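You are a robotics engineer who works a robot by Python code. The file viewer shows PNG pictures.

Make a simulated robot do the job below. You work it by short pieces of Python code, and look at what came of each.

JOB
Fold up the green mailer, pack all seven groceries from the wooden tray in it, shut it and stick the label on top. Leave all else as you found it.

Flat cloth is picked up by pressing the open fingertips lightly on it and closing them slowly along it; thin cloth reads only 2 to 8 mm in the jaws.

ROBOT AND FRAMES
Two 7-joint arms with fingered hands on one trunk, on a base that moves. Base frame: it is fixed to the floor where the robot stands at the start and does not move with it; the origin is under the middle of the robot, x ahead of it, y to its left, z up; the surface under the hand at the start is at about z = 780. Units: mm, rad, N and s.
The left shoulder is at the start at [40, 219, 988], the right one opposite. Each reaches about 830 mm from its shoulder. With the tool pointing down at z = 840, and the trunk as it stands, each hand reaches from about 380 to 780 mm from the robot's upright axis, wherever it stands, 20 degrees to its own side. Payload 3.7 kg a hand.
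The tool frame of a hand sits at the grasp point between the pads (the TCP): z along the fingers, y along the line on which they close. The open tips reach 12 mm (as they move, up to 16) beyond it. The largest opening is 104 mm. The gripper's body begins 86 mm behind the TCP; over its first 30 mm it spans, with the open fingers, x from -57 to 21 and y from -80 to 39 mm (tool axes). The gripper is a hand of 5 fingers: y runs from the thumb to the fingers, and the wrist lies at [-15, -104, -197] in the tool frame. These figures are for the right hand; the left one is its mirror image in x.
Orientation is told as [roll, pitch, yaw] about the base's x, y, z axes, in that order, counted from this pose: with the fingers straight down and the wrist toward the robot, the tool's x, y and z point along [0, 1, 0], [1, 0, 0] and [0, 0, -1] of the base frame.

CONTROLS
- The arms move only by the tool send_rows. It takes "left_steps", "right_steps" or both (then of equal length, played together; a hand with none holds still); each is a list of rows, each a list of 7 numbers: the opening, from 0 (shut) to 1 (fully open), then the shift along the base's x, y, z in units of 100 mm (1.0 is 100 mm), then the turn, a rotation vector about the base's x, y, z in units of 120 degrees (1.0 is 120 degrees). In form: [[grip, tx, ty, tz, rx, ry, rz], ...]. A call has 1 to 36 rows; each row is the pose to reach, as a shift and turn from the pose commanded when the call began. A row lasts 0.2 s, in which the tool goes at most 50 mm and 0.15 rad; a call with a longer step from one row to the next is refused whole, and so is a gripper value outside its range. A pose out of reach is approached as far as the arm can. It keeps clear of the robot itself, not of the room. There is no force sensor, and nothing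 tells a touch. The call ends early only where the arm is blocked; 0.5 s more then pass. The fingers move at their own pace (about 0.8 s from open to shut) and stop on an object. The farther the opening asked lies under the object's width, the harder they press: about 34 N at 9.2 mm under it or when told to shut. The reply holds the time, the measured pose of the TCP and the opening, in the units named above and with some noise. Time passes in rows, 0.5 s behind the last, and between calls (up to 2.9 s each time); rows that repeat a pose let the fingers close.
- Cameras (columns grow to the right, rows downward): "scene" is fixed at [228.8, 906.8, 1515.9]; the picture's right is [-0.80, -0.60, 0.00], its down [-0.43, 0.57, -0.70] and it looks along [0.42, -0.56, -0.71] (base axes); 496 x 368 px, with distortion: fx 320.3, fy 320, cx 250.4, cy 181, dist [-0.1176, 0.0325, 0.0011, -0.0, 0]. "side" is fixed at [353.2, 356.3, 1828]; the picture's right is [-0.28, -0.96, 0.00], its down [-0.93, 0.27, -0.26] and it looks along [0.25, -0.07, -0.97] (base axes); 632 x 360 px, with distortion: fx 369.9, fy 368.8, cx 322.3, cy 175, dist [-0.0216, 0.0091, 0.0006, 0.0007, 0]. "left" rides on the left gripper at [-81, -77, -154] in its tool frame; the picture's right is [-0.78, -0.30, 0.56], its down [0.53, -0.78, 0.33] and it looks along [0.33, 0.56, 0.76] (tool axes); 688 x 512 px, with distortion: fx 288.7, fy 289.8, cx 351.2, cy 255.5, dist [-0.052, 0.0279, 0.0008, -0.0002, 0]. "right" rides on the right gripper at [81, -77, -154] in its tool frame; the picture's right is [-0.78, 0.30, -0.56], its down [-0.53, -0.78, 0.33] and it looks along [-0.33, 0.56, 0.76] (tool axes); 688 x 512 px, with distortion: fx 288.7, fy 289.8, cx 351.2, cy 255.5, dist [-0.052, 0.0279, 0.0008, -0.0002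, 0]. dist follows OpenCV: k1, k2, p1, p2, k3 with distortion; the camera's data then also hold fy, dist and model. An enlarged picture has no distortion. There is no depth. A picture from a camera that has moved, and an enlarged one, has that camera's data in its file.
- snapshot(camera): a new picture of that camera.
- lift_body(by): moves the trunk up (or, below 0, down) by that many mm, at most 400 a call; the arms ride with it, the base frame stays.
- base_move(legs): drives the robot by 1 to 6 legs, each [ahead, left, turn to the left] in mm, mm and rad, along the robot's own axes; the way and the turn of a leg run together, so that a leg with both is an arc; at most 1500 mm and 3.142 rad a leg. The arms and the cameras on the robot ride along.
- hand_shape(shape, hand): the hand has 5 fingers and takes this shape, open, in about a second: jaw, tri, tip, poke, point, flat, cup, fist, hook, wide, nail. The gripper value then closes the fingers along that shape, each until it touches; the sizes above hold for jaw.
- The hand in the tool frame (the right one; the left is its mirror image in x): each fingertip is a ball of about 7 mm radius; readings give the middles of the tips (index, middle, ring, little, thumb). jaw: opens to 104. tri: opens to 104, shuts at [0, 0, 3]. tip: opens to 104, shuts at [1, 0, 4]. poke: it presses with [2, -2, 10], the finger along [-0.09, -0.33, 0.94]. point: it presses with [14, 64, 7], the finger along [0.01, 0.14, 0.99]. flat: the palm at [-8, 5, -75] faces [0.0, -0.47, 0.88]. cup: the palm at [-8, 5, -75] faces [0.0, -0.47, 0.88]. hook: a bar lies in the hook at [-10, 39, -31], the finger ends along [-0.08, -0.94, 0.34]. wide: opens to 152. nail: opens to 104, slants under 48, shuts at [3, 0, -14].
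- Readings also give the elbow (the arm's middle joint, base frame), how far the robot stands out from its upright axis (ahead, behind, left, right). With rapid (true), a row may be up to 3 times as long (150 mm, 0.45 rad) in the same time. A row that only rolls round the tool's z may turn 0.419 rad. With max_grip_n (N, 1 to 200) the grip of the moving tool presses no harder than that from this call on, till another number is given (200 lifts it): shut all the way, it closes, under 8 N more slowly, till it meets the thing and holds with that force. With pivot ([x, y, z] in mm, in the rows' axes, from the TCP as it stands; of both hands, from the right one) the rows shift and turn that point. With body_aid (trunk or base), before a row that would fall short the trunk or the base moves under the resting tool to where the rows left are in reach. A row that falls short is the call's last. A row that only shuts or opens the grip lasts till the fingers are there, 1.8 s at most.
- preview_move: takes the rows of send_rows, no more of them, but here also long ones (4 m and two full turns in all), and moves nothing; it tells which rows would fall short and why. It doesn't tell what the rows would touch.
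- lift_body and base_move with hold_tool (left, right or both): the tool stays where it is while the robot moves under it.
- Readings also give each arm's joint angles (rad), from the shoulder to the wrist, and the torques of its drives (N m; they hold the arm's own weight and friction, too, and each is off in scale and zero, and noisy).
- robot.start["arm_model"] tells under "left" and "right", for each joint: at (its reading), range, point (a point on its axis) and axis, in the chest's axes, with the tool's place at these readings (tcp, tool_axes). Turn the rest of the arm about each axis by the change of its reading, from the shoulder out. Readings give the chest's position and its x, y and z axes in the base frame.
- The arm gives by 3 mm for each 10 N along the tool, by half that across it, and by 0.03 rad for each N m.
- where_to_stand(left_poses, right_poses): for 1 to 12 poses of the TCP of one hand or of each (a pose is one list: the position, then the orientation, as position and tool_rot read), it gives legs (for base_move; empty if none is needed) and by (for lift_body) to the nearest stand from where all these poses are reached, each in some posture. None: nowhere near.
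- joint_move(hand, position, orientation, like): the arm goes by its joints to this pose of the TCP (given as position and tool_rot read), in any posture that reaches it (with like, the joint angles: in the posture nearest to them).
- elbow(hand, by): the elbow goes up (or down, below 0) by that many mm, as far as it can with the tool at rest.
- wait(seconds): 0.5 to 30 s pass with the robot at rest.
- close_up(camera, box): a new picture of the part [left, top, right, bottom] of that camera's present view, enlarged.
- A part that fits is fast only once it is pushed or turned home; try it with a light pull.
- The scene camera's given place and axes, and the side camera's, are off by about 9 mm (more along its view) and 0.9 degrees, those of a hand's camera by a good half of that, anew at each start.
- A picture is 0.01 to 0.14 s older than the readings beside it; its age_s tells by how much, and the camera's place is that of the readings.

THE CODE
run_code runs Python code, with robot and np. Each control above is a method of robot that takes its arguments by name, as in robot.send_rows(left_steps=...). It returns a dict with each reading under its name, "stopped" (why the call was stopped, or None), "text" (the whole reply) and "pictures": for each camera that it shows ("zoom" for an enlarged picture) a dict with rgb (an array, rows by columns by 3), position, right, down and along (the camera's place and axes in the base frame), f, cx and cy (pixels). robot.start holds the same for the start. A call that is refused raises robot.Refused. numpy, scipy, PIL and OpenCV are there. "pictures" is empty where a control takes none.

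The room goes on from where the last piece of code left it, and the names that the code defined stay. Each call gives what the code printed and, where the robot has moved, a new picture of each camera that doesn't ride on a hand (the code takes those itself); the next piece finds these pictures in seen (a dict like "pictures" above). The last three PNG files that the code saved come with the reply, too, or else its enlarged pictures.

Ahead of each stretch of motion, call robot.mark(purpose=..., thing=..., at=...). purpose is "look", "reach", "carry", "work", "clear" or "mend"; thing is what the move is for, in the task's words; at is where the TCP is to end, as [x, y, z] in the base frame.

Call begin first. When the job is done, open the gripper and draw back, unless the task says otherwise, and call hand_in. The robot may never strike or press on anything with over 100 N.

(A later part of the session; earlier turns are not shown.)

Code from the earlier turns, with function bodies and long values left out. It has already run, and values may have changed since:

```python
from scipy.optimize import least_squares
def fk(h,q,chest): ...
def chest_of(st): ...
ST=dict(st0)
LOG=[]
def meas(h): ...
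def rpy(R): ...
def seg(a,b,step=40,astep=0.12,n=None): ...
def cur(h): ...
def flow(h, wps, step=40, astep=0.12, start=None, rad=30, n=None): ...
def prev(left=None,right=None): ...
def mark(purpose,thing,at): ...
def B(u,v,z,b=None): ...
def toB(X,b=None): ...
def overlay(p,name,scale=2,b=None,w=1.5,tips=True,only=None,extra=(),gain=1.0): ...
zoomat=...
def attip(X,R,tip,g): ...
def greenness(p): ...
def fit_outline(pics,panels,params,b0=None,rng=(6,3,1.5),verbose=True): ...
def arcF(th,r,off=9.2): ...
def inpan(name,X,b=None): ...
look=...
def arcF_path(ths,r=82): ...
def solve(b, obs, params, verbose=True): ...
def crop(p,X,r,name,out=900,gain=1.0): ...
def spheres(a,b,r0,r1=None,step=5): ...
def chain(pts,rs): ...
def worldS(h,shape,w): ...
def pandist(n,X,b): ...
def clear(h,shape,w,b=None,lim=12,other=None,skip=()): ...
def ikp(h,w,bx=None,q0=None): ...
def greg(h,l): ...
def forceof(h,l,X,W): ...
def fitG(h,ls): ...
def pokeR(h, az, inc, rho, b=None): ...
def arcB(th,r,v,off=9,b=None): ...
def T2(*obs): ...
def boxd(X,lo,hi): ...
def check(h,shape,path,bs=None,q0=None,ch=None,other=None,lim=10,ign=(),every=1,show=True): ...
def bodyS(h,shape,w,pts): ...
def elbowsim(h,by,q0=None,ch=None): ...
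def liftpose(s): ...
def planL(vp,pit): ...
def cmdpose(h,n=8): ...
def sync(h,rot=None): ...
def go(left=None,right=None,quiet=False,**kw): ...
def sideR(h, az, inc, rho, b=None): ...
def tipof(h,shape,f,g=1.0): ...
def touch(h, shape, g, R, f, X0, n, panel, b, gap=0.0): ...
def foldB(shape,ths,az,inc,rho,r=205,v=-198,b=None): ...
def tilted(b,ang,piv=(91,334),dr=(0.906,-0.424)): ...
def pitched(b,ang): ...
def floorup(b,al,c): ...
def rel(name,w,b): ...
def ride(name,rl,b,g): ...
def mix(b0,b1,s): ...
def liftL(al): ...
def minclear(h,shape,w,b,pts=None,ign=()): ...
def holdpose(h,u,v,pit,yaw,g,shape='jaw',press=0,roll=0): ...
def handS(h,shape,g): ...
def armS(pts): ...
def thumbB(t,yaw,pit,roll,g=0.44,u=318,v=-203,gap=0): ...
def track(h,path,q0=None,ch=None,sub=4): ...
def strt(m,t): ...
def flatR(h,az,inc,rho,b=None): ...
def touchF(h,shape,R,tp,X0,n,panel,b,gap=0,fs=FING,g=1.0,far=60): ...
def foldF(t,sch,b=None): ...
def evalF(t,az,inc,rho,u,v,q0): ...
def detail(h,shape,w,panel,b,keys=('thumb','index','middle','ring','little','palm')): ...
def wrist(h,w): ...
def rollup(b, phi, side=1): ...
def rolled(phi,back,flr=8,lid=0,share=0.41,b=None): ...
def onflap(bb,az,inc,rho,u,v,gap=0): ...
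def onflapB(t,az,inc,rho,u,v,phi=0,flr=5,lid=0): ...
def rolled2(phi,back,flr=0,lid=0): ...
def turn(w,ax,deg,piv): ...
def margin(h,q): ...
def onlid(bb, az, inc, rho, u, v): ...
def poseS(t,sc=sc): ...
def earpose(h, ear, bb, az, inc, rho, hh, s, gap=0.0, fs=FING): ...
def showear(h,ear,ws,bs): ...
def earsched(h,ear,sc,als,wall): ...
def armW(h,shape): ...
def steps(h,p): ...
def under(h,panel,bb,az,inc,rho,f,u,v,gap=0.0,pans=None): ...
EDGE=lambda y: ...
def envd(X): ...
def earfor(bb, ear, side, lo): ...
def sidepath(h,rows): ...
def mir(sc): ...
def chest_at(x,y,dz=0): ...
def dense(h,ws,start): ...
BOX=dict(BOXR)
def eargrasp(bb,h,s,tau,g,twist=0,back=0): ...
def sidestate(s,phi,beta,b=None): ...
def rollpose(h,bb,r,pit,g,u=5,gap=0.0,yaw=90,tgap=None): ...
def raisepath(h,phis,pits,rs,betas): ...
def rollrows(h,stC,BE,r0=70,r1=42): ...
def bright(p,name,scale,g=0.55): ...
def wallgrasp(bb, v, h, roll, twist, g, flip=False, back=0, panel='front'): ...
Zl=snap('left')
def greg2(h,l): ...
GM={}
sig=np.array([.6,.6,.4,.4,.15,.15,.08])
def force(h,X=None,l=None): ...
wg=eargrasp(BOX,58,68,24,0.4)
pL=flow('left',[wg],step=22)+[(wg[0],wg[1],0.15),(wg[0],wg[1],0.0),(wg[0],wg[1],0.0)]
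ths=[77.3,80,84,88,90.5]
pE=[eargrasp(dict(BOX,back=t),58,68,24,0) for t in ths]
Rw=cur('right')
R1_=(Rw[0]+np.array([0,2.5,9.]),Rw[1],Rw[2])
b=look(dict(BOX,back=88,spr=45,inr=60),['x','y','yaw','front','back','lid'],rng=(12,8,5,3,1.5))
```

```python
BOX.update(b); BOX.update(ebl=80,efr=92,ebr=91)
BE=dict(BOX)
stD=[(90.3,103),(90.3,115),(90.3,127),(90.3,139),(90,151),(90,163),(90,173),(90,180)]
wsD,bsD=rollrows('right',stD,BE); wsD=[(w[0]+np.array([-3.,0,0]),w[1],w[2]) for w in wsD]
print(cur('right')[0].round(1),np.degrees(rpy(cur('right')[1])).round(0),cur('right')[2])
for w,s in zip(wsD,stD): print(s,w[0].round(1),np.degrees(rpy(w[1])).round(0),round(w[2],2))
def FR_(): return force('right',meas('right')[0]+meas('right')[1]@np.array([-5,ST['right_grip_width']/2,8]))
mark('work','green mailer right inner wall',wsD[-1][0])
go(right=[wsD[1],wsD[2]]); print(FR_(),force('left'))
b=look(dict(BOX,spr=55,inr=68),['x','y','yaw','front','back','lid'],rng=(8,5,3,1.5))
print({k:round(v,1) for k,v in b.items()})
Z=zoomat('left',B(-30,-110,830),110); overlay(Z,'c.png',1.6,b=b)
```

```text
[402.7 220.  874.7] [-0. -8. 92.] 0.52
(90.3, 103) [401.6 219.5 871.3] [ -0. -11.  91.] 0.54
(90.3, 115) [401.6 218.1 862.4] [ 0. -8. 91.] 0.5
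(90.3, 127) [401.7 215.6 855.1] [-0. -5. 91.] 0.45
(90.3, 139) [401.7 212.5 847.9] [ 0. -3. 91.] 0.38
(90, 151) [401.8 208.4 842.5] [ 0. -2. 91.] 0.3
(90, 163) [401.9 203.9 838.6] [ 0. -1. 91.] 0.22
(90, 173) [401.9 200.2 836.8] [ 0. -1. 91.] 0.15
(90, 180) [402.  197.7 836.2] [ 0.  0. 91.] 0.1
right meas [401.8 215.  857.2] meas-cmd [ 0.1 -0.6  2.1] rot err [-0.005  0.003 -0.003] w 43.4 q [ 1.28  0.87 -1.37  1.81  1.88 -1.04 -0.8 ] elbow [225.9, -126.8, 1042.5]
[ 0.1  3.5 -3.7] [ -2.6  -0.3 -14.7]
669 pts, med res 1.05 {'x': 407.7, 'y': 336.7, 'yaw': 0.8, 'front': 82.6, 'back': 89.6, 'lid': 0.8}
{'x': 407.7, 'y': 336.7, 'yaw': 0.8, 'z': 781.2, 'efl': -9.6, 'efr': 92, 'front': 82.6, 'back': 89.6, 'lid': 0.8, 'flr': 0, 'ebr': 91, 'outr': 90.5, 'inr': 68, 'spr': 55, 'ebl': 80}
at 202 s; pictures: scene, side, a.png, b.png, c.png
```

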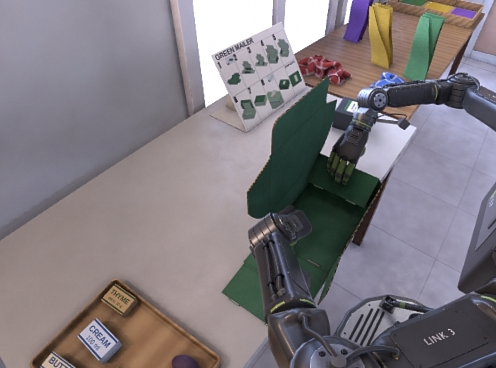

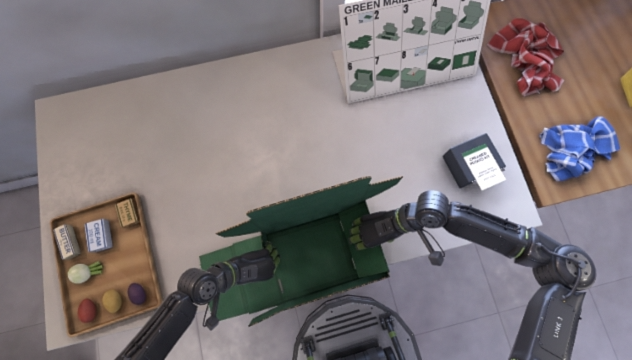

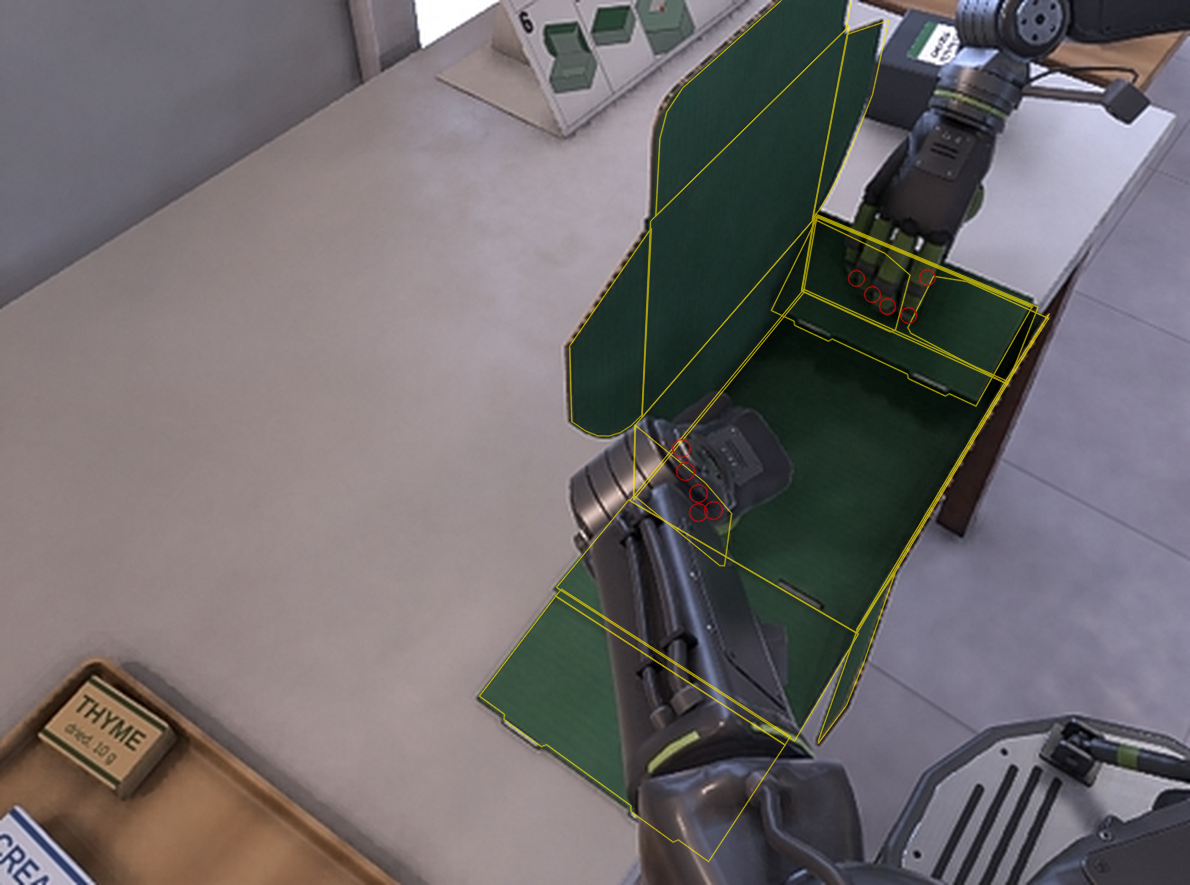

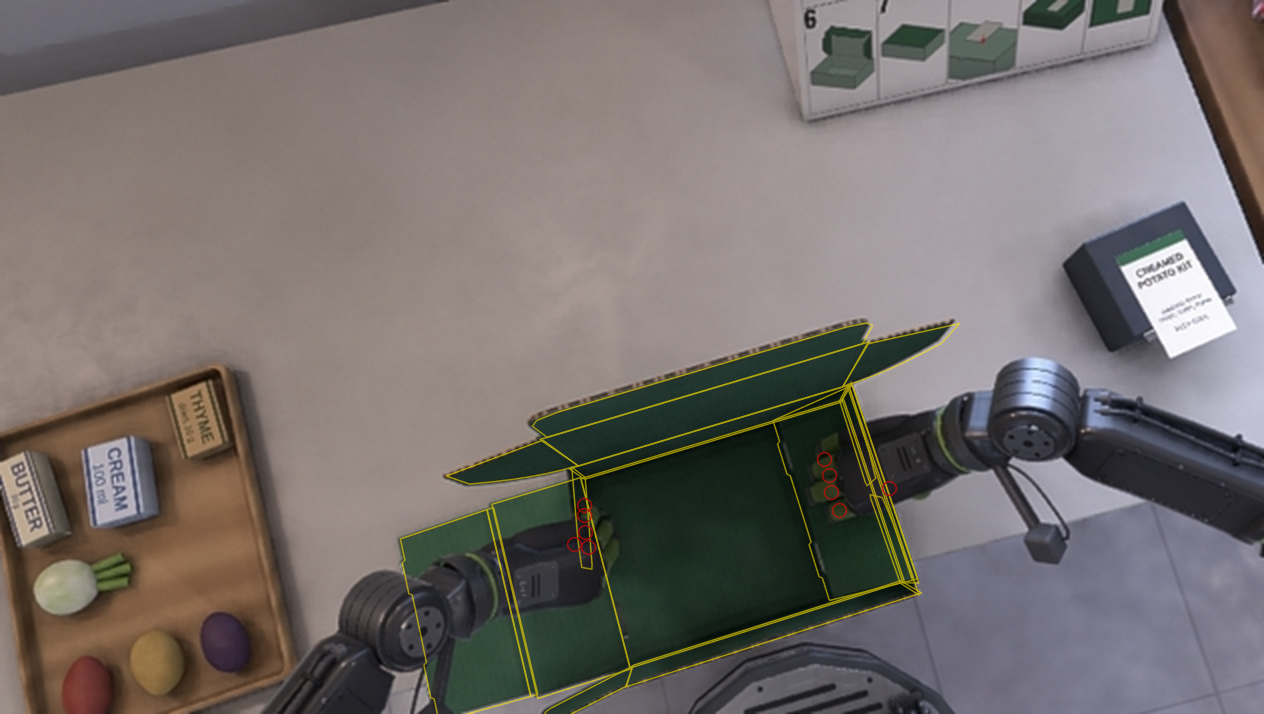

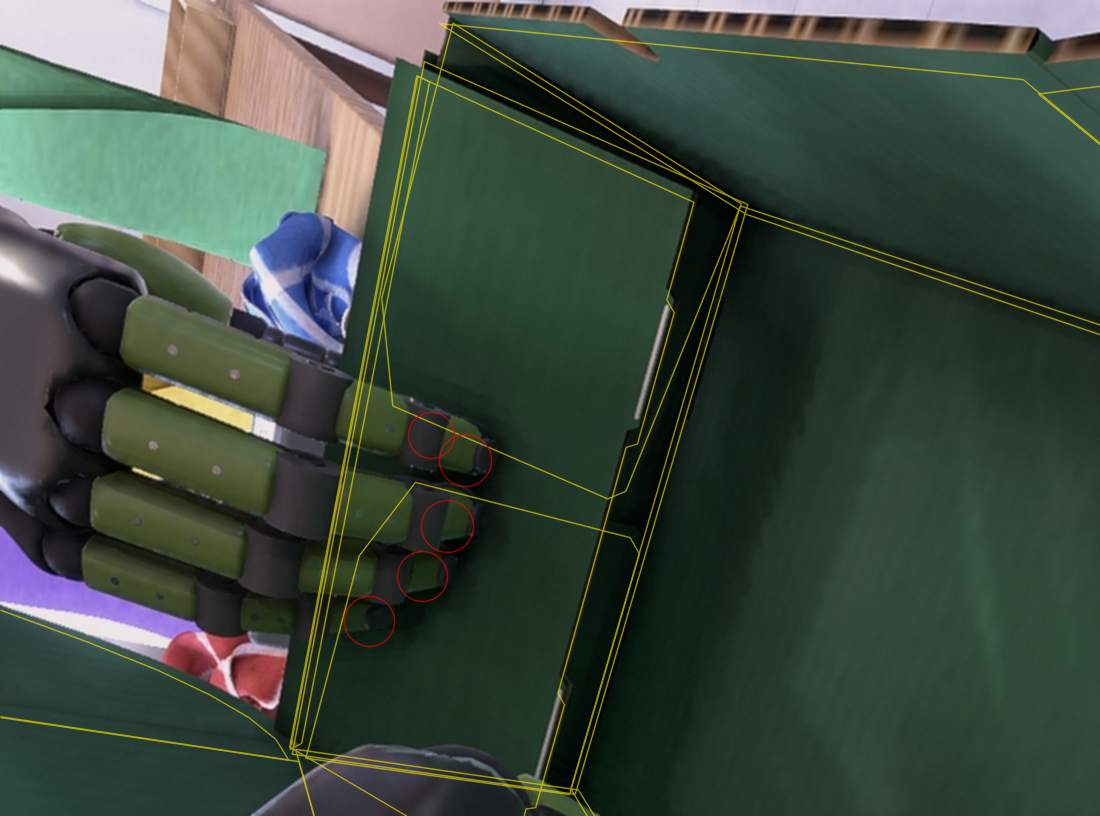

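```python
go(right=[wsD[3],wsD[4],wsD[5]]); print(FR_(),force('left'))
b=look(dict(BOX,spr=72,inr=85),['x','y','yaw','front','back','lid'],rng=(8,5,3,1.5))
print({k:round(v,1) for k,v in b.items()})
Z=zoomat('left',B(-30,-120,830),100); bright(Z,'c.png',1.6)
Z3=zoomat('right',B(-60,-140,850),70); bright(Z3,'a.png',1.5)
```

```text
right meas [400.2 206.9 845.9] meas-cmd [-1.7  3.   7.3] rot err [ 0.006 -0.003 -0.006] w 34.1 q [ 1.28  0.87 -1.39  1.81  1.84 -1.06 -0.79] elbow [225.3, -123.1, 1040.8]
[  0.1  -2.2 -12. ] [ -2.8  -0.9 -15.9]
657 pts, med res 1.01 {'x': 408.8, 'y': 336.8, 'yaw': 0.9, 'front': 83.4, 'back': 90.1, 'lid': 0.3}
{'x': 408.8, 'y': 336.8, 'yaw': 0.9, 'z': 781.2, 'efl': -9.6, 'efr': 92, 'front': 83.4, 'back': 90.1, 'lid': 0.3, 'flr': 0, 'ebr': 91, 'outr': 90.5, 'inr': 85, 'spr': 72, 'ebl': 80}
at 203 s; pictures: scene, side, b.png, c.png, a.png
```

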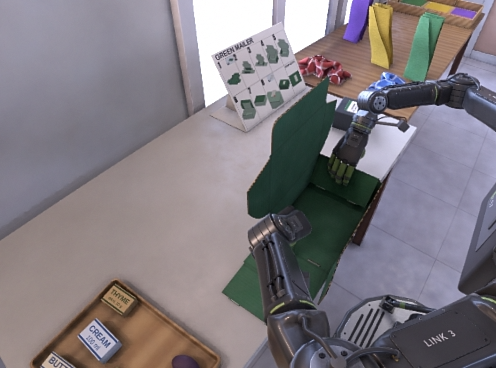

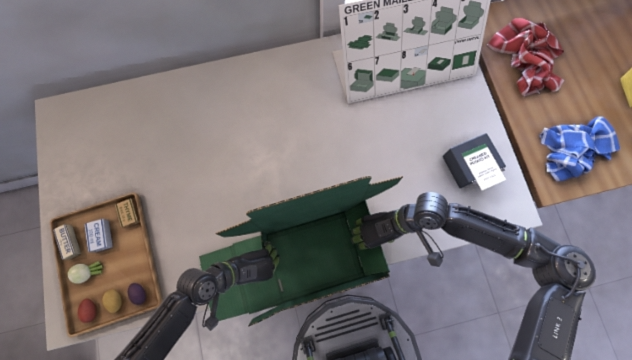

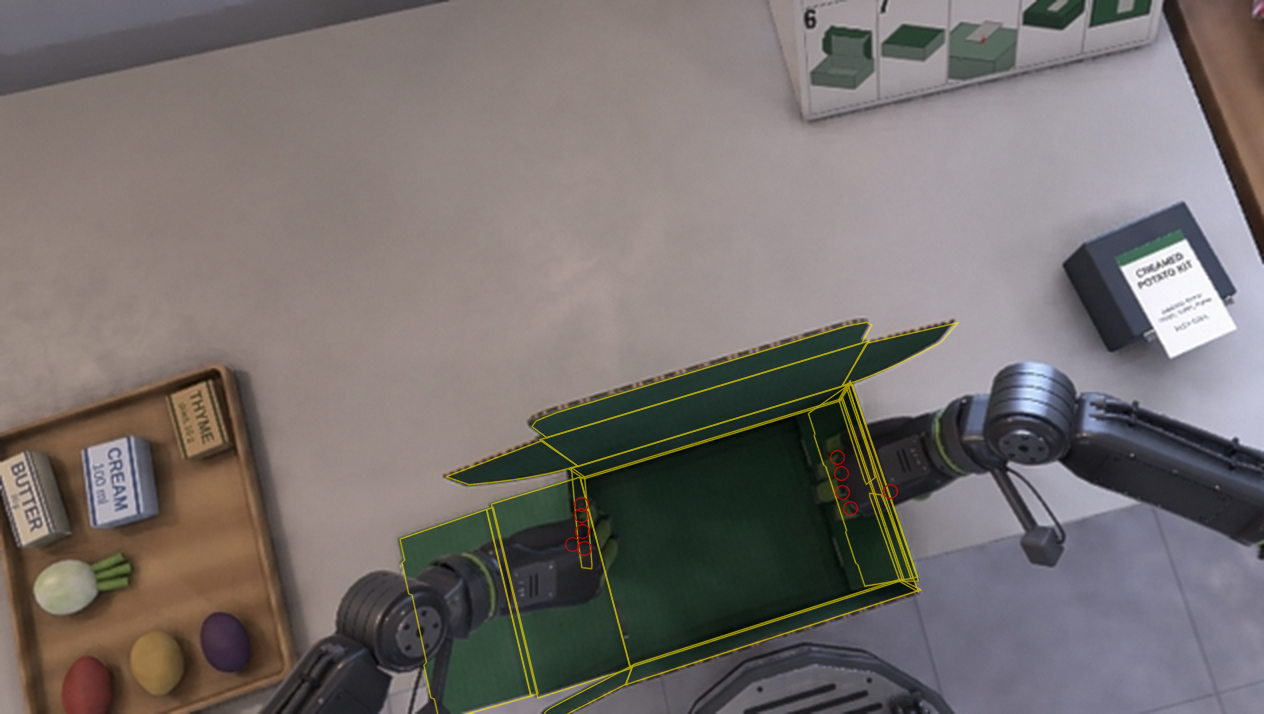

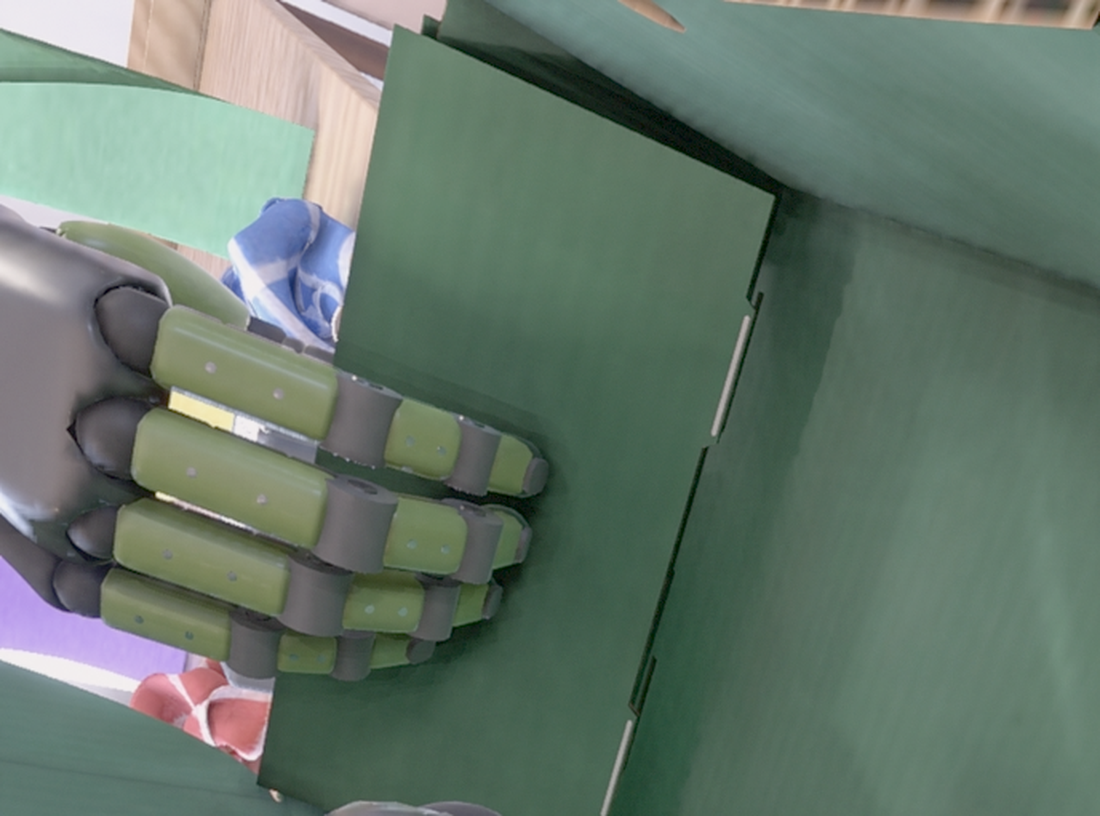

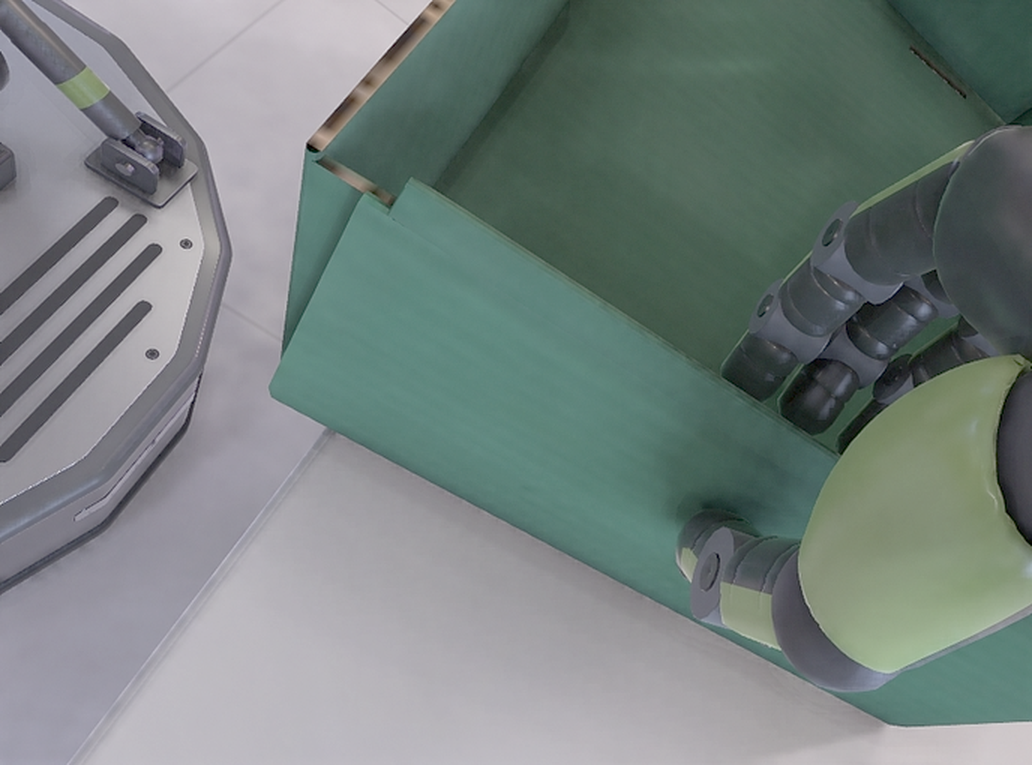

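```python
BOX.update(b); BOX.update(spr=55,inr=88)
Rw=cur('right'); R1_=(Rw[0]+np.array([-1,6.5,-5.]),Rw[1],Rw[2]); Lw=cur('left')
mark('work','green mailer right side wall',R1_[0])
go(right=seg(Rw,R1_,n=2)); print(FR_(),force('left'))
```

```text
right meas [400.5 208.1 844.8] meas-cmd [-0.4 -2.3 11.2] rot err [ 0.005 -0.008 -0.007] w 31.1 q [ 1.28  0.86 -1.39  1.81  1.82 -1.05 -0.78] elbow [228.8, -121.6, 1043.2]
[  2.8   8.9 -21.7] [ -5.2  -3.4 -14.3]
at 204 s; pictures: scene, side
```

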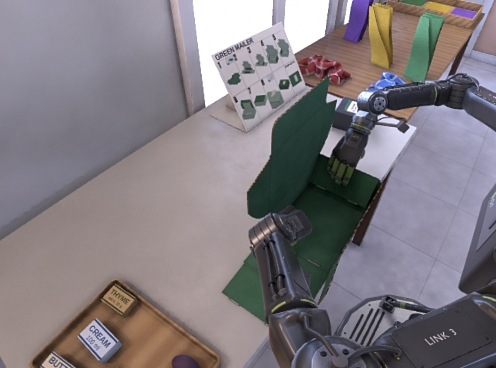

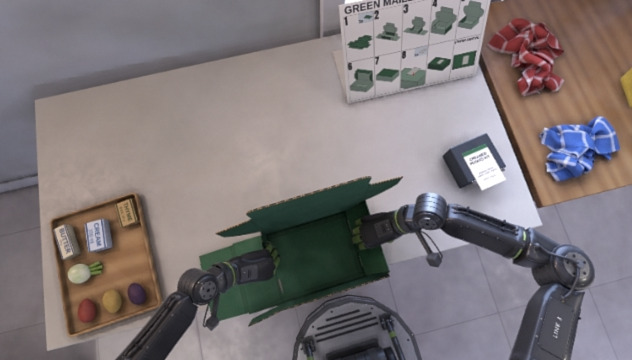

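```python
b=look(dict(BOX,spr=60,inr=88),['x','y','yaw','front','back','lid'],rng=(5,3,1.5))
print({k:round(v,1) for k,v in b.items()})
Z=zoomat('left',B(-30,-120,830),100); bright(Z,'c.png',1.6)
Z3=zoomat('right',B(-60,-140,850),70); bright(Z3,'a.png',1.5)
```

```text
697 pts, med res 0.99 {'x': 408.6, 'y': 336.7, 'yaw': 1.0, 'front': 83.4, 'back': 89.9, 'lid': 0.5}
{'x': 408.6, 'y': 336.7, 'yaw': 1.0, 'z': 781.2, 'efl': -9.6, 'efr': 92, 'front': 83.4, 'back': 89.9, 'lid': 0.5, 'flr': 0, 'ebr': 91, 'outr': 90.5, 'inr': 88, 'spr': 60, 'ebl': 80}
at 204 s; pictures: b.png, c.png, a.png
```

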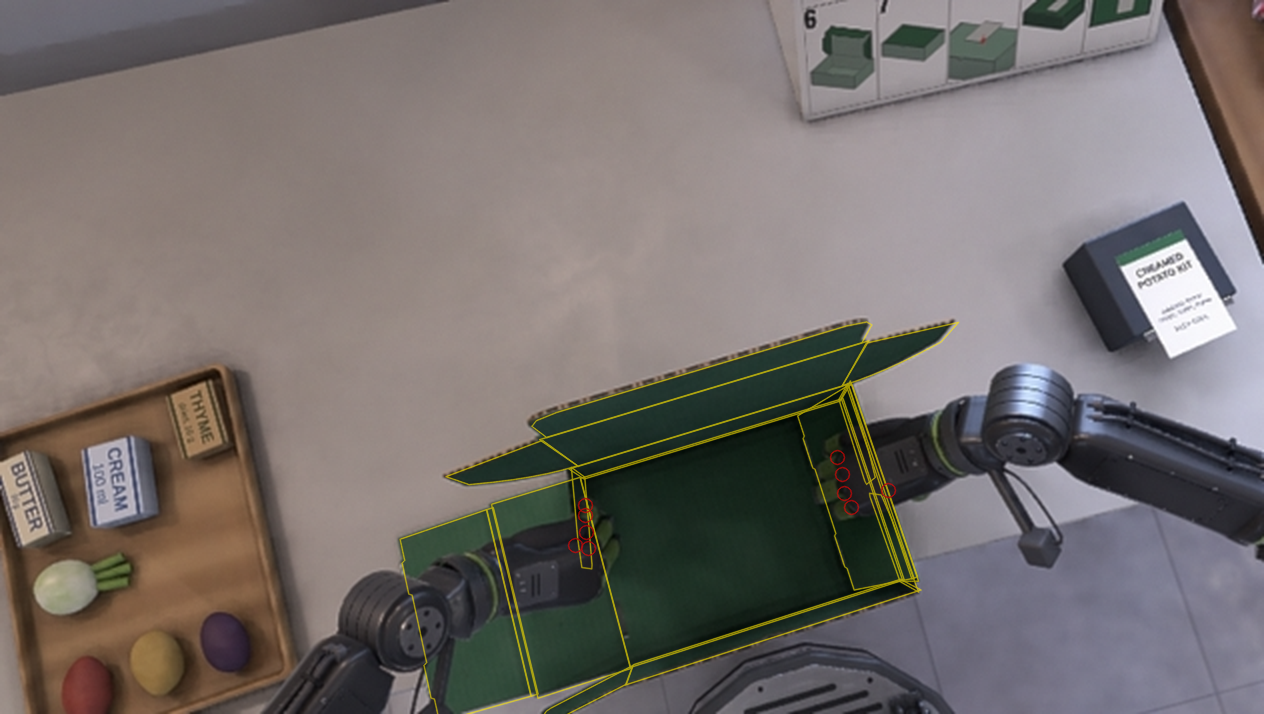

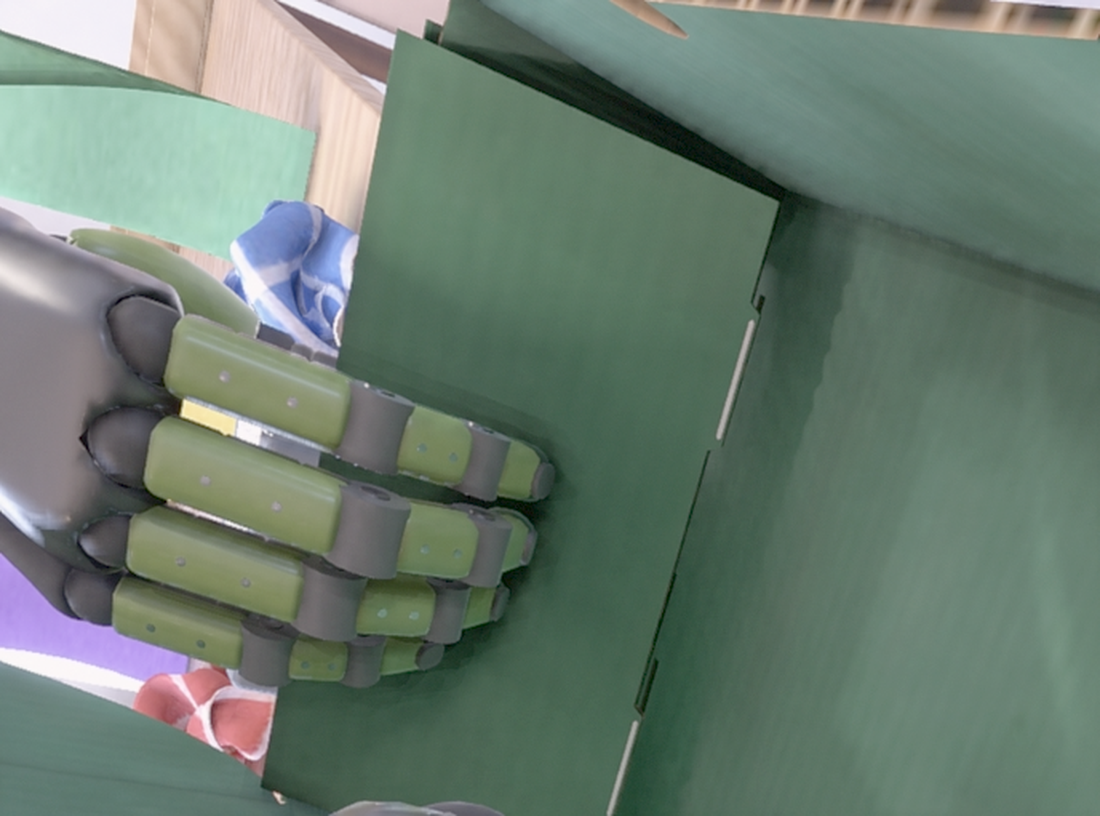

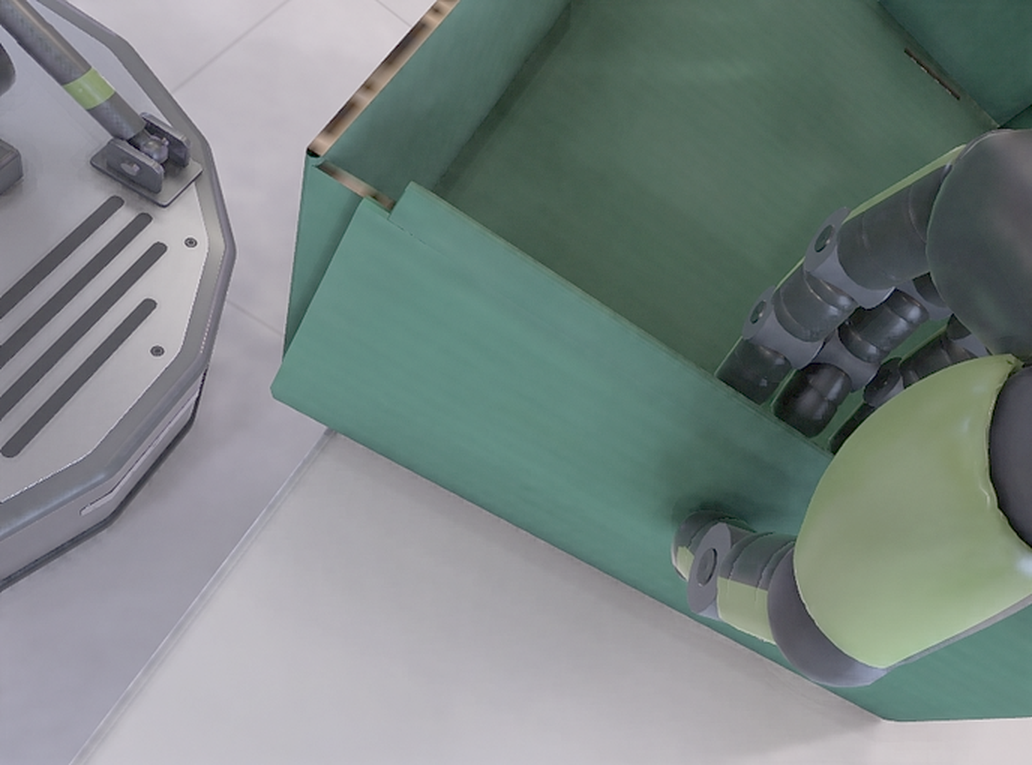

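```python
BOX.update(b)
Lw=cur('left'); Pm=meas('left')[0]
wg=wallgrasp(BOX,50,66,30,0,0.42,True)
w0=(Lw[0]+np.array([0,0,6.]),Lw[1],0.15); w0b=(w0[0]+np.array([0,0,2.]),Lw[1],0.4)
w1=(w0b[0]-55*Lw[1][:,2]+np.array([0,0,4]),Lw[1],0.45); w2=(wg[0]-55*wg[1][:,2],wg[1],0.45)
mid=seg(w1,w2,n=2)[0]; mid=(mid[0]+np.array([0,0,12]),mid[1],0.45)
pA=[w0,w0b]; pL=flow('left',[w1,mid,w2,wg],step=35,astep=0.12,start=w0b)
oth=worldS('right','jaw',(*meas('right'),0.3))
tr=check('left','jaw',pA+pL,BOX,other=oth); steps('left',pA+pL); prev(left=pA+pL)
mark('clear','green mailer left back ear',w0b[0])
go(left=pA); print(FR_(),force('left'))
b=look(dict(BOX),['x','y','yaw','front','back','lid'],rng=(8,5,3,1.5))
print({k:round(v,1) for k,v in b.items()})
```

```text
left 16 rows; maxerr 0.0 margin [1.05 1.1  0.47 0.53 0.47 0.79 0.61] elbow z min 1127 end q [ 1.69  0.69 -1.93  1.93  2.31 -1.13 -2.39] 
    [((2.4, 0), ('index', 'ebl')), ((5.1, 0), ('middle', 'ebl')), ((8.2, 0), ('ring', 'ebl')), ((9.0, 0), ('thumb', 'ebl'))]
steps [6, 2, 21, 35, 16, 14, 14, 14, 14, 14, 14, 14, 14, 18, 35, 14] [0.0, 0.0, 0.0, 0.03, 0.12, 0.12, 0.12, 0.12, 0.12, 0.12, 0.12, 0.12, 0.12, 0.12, 0.02, 0.0]
every row is in reach
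left meas [432.9 493.5 843.3] meas-cmd [-0.5  1.5  0.9] rot err [-0.002 -0.002 -0.004] w 41.2 q [ 1.78  1.   -2.09  1.85  2.24 -0.65 -1.63] elbow [201.7, 800.8, 1133.4]
[  3.4   8.3 -20.5] [-0.6 -2.2 -1. ]
536 pts, med res 0.91 {'x': 408.9, 'y': 338.3, 'yaw': 0.9, 'front': 83.5, 'back': 82.1, 'lid': 16.5}
{'x': 408.9, 'y': 338.3, 'yaw': 0.9, 'z': 781.2, 'efl': -9.6, 'efr': 92, 'front': 83.5, 'back': 82.1, 'lid': 16.5, 'flr': 0, 'ebr': 91, 'outr': 90.5, 'inr': 88, 'spr': 60, 'ebl': 80}
at 206 s; pictures: scene, side, a.png, b.png
```

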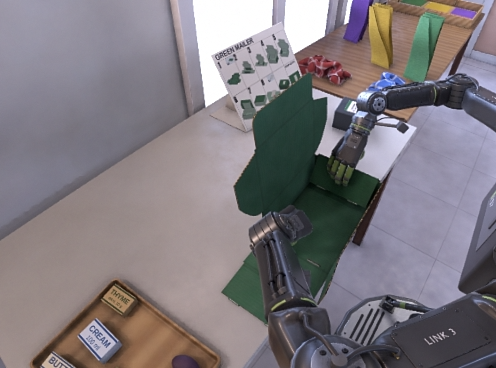

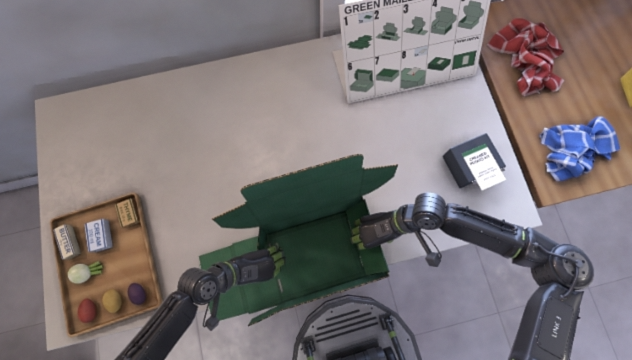

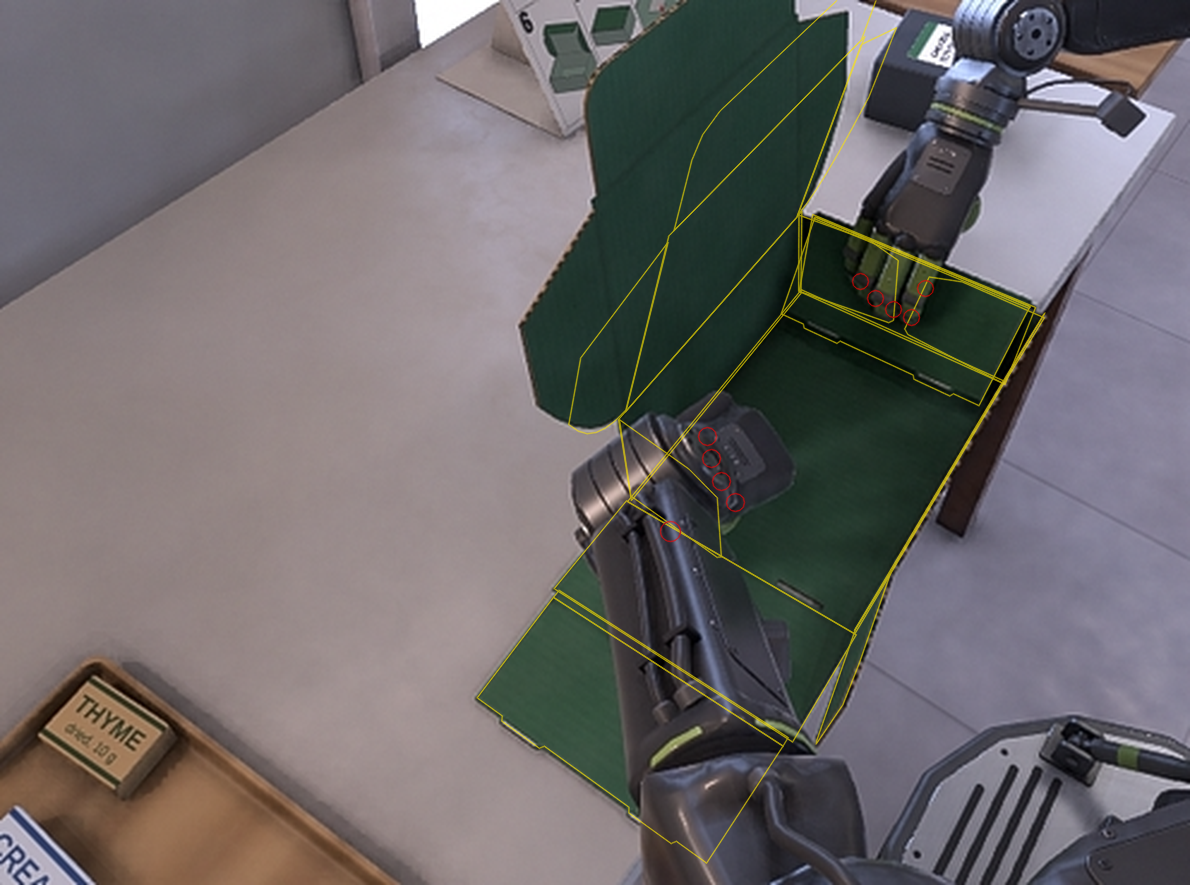

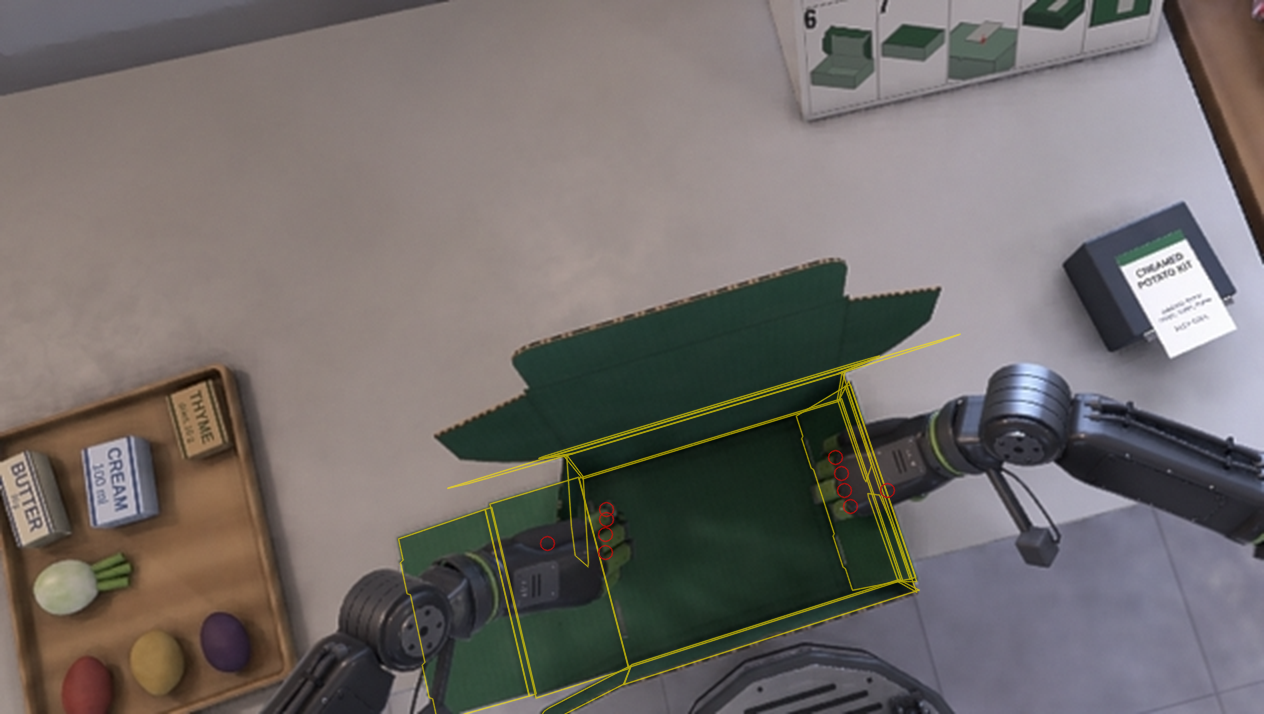

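```python
b=look(dict(BOX,back=82.5,lid=0.5),['x','y','yaw','front','back','lid'],rng=(6,3,1.5))
print({k:round(v,1) for k,v in b.items()}); BOX.update(b); BOX['ebl']=76
Lw=cur('left'); wg=wallgrasp(BOX,50,66,30,0,0.42,True)
w1=(Lw[0]-58*Lw[1][:,2]+np.array([0,0,6]),Lw[1],0.45); w2=(wg[0]-55*wg[1][:,2],wg[1],0.45)
mid=seg(w1,w2,n=2)[0]; mid=(mid[0]+np.array([0,0,12]),mid[1],0.45)
pL=flow('left',[w1,mid,w2,wg],step=35,astep=0.12)
oth=worldS('right','jaw',(*meas('right'),0.3))
tr=check('left','jaw',pL,BOX,other=oth); steps('left',pL); prev(left=pL)
```

```text
691 pts, med res 0.89 {'x': 408.9, 'y': 338.8, 'yaw': 0.9, 'front': 83.4, 'back': 82.6, 'lid': -0.1}
{'x': 408.9, 'y': 338.8, 'yaw': 0.9, 'z': 781.2, 'efl': -9.6, 'efr': 92, 'front': 83.4, 'back': 82.6, 'lid': -0.1, 'flr': 0, 'ebr': 91, 'outr': 90.5, 'inr': 88, 'spr': 60, 'ebl': 80}
left 15 rows; maxerr 0.0 margin [1.05 1.1  0.48 0.53 0.47 0.79 0.6 ] elbow z min 1125 end q [ 1.69  0.7  -1.93  1.92  2.31 -1.14 -2.4 ] 
    []
steps [20, 33, 19, 13, 13, 13, 13, 13, 13, 13, 13, 13, 19, 33, 13] [0.0, 0.01, 0.1, 0.11, 0.11, 0.11, 0.11, 0.11, 0.11, 0.11, 0.11, 0.11, 0.11, 0.02, 0.0]
every row is in reach
at 206 s; pictures: scene, side, a.png, b.png
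```

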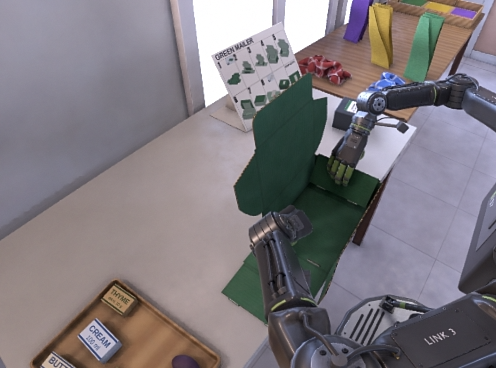

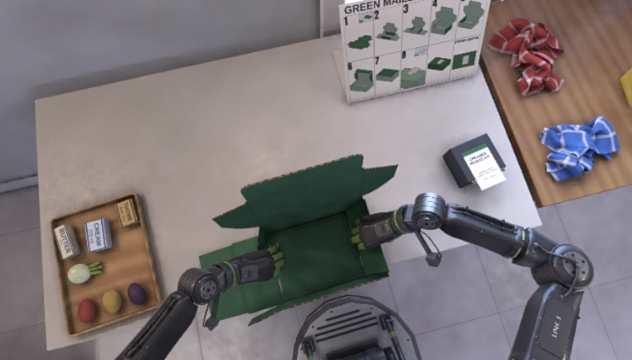

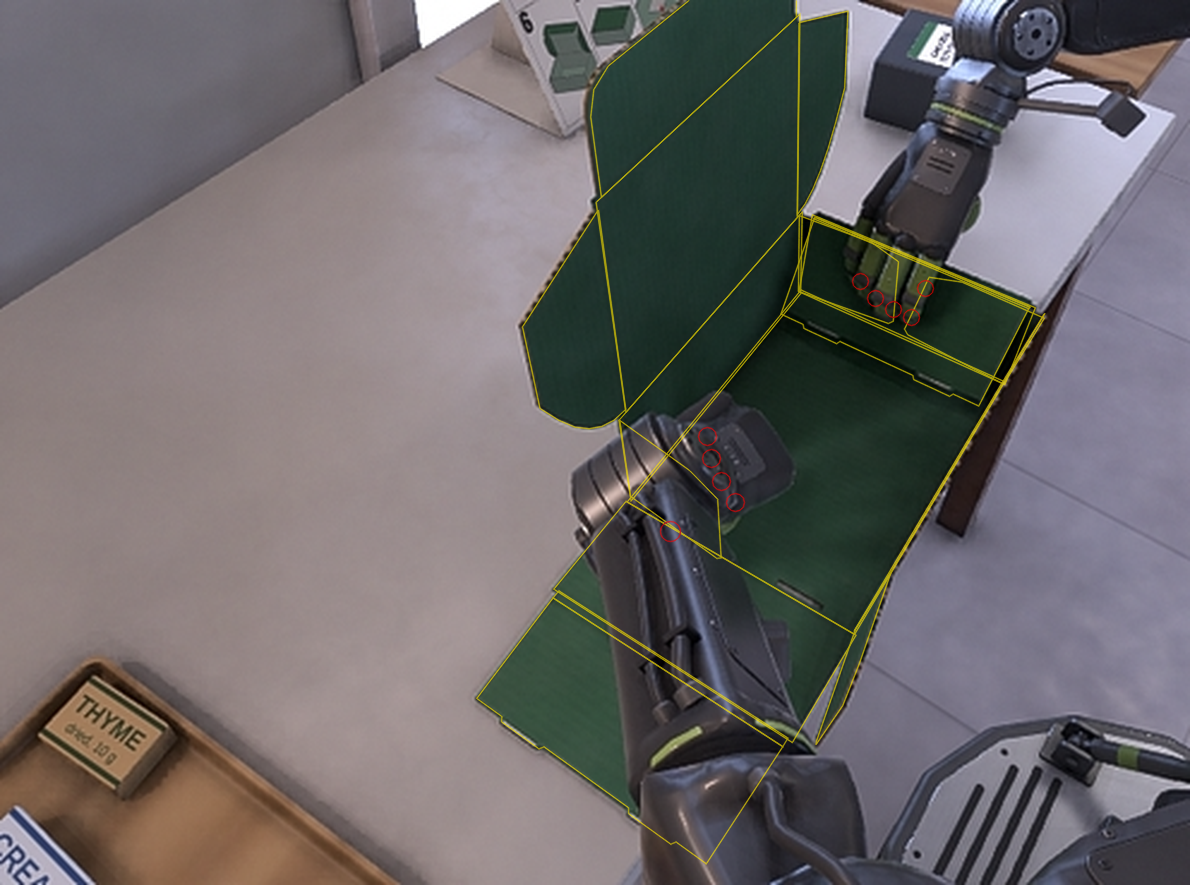

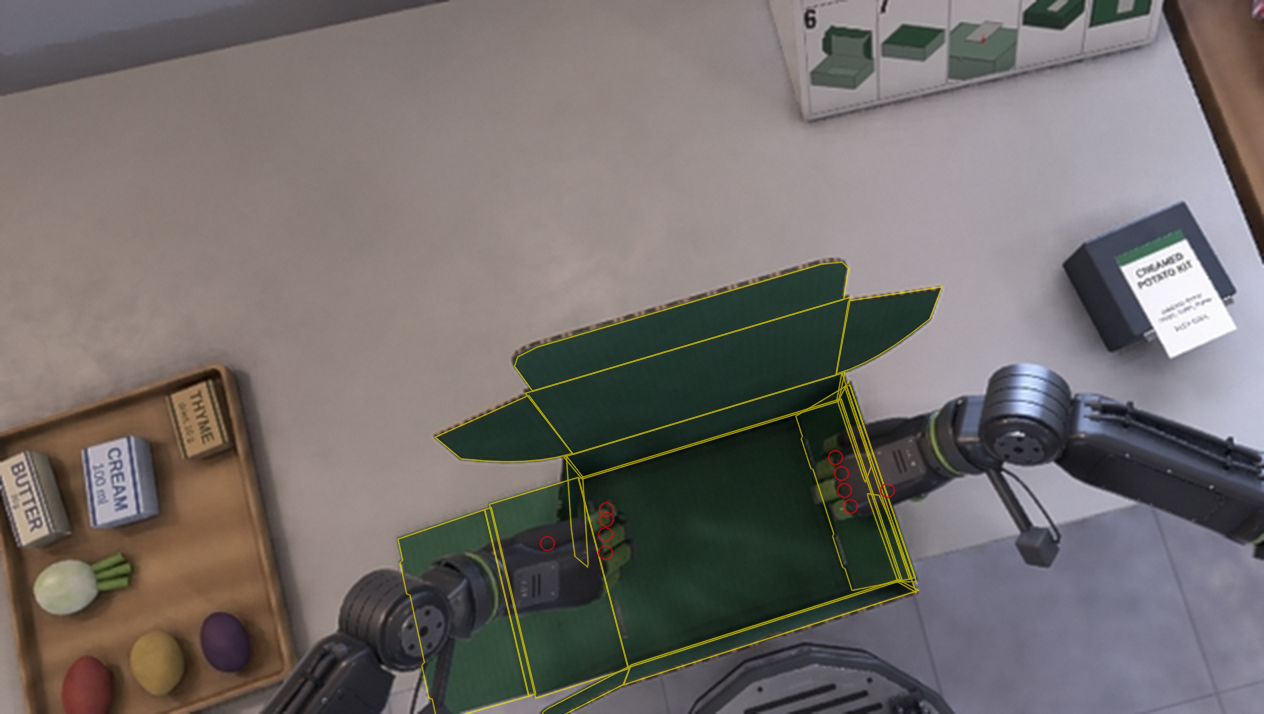

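```python
mark('reach','green mailer front wall',wg[0])
go(left=pL+[(wg[0],wg[1],0.15),(wg[0],wg[1],0),(wg[0],wg[1],0)]); print(FR_(),force('left'))
Rsq=cur('right'); Rrel=(np.array([Rsq[0][0],208.5,845.]),Rsq[1],0.33)
pF=[wallgrasp(dict(BOX,front=a),50,66,30,0,0,True) for a in (83.4,83.4,86,89,90.8)]
mark('work','green mailer front wall',pF[-1][0])
go(left=pF,right=[(Rrel[0],Rrel[1],0.22)]+[Rrel]*4); print(FR_(),force('left'))
b=look(dict(BOX,front=90),['x','y','yaw','front','back','lid'],rng=(6,3,1.5))
print({k:round(v,1) for k,v in b.items()})
Z3=zoomat('right',B(-60,-140,850),70); bright(Z3,'c.png',1.5)
```

```text
left meas [305.4 387.9 848.8] meas-cmd [ 1.8 -0.7 -0.5] rot err [ 0.001 -0.003 -0.006] w 0.0 q [ 1.67  0.7  -1.91  1.92  2.3  -1.15 -2.39] elbow [271.6, 731.5, 1122.9]
[  2.3   6.1 -16.7] [-1.9 -1.1  1.8]
left meas [312.6 389.5 851.1] meas-cmd [0.2 0.7 1.3] rot err [-0.008  0.001 -0.004] w 0.0 q [ 1.62  0.66 -1.88  1.79  2.41 -1.27 -2.44] elbow [278.0, 725.7, 1110.7]
right meas [401.2 208.3 845.9] meas-cmd [ 0.3 -0.2  0.9] rot err [-0.001  0.004 -0.007] w 35.2 q [ 1.28  0.86 -1.39  1.82  1.83 -1.06 -0.77] elbow [225.5, -121.0, 1044.8]
[-0.6 -1.8 -1.5] [0.8 1.2 0.7]
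694 pts, med res 0.81 {'x': 410.5, 'y': 339.2, 'yaw': 0.2, 'front': 89.7, 'back': 82.0, 'lid': 0.9}
{'x': 410.5, 'y': 339.2, 'yaw': 0.2, 'z': 781.2, 'efl': -9.6, 'efr': 92, 'front': 89.7, 'back': 82.0, 'lid': 0.9, 'flr': 0, 'ebr': 91, 'outr': 90.5, 'inr': 88, 'spr': 60, 'ebl': 76}
at 214 s; pictures: scene, side, a.png, b.png, c.png
```

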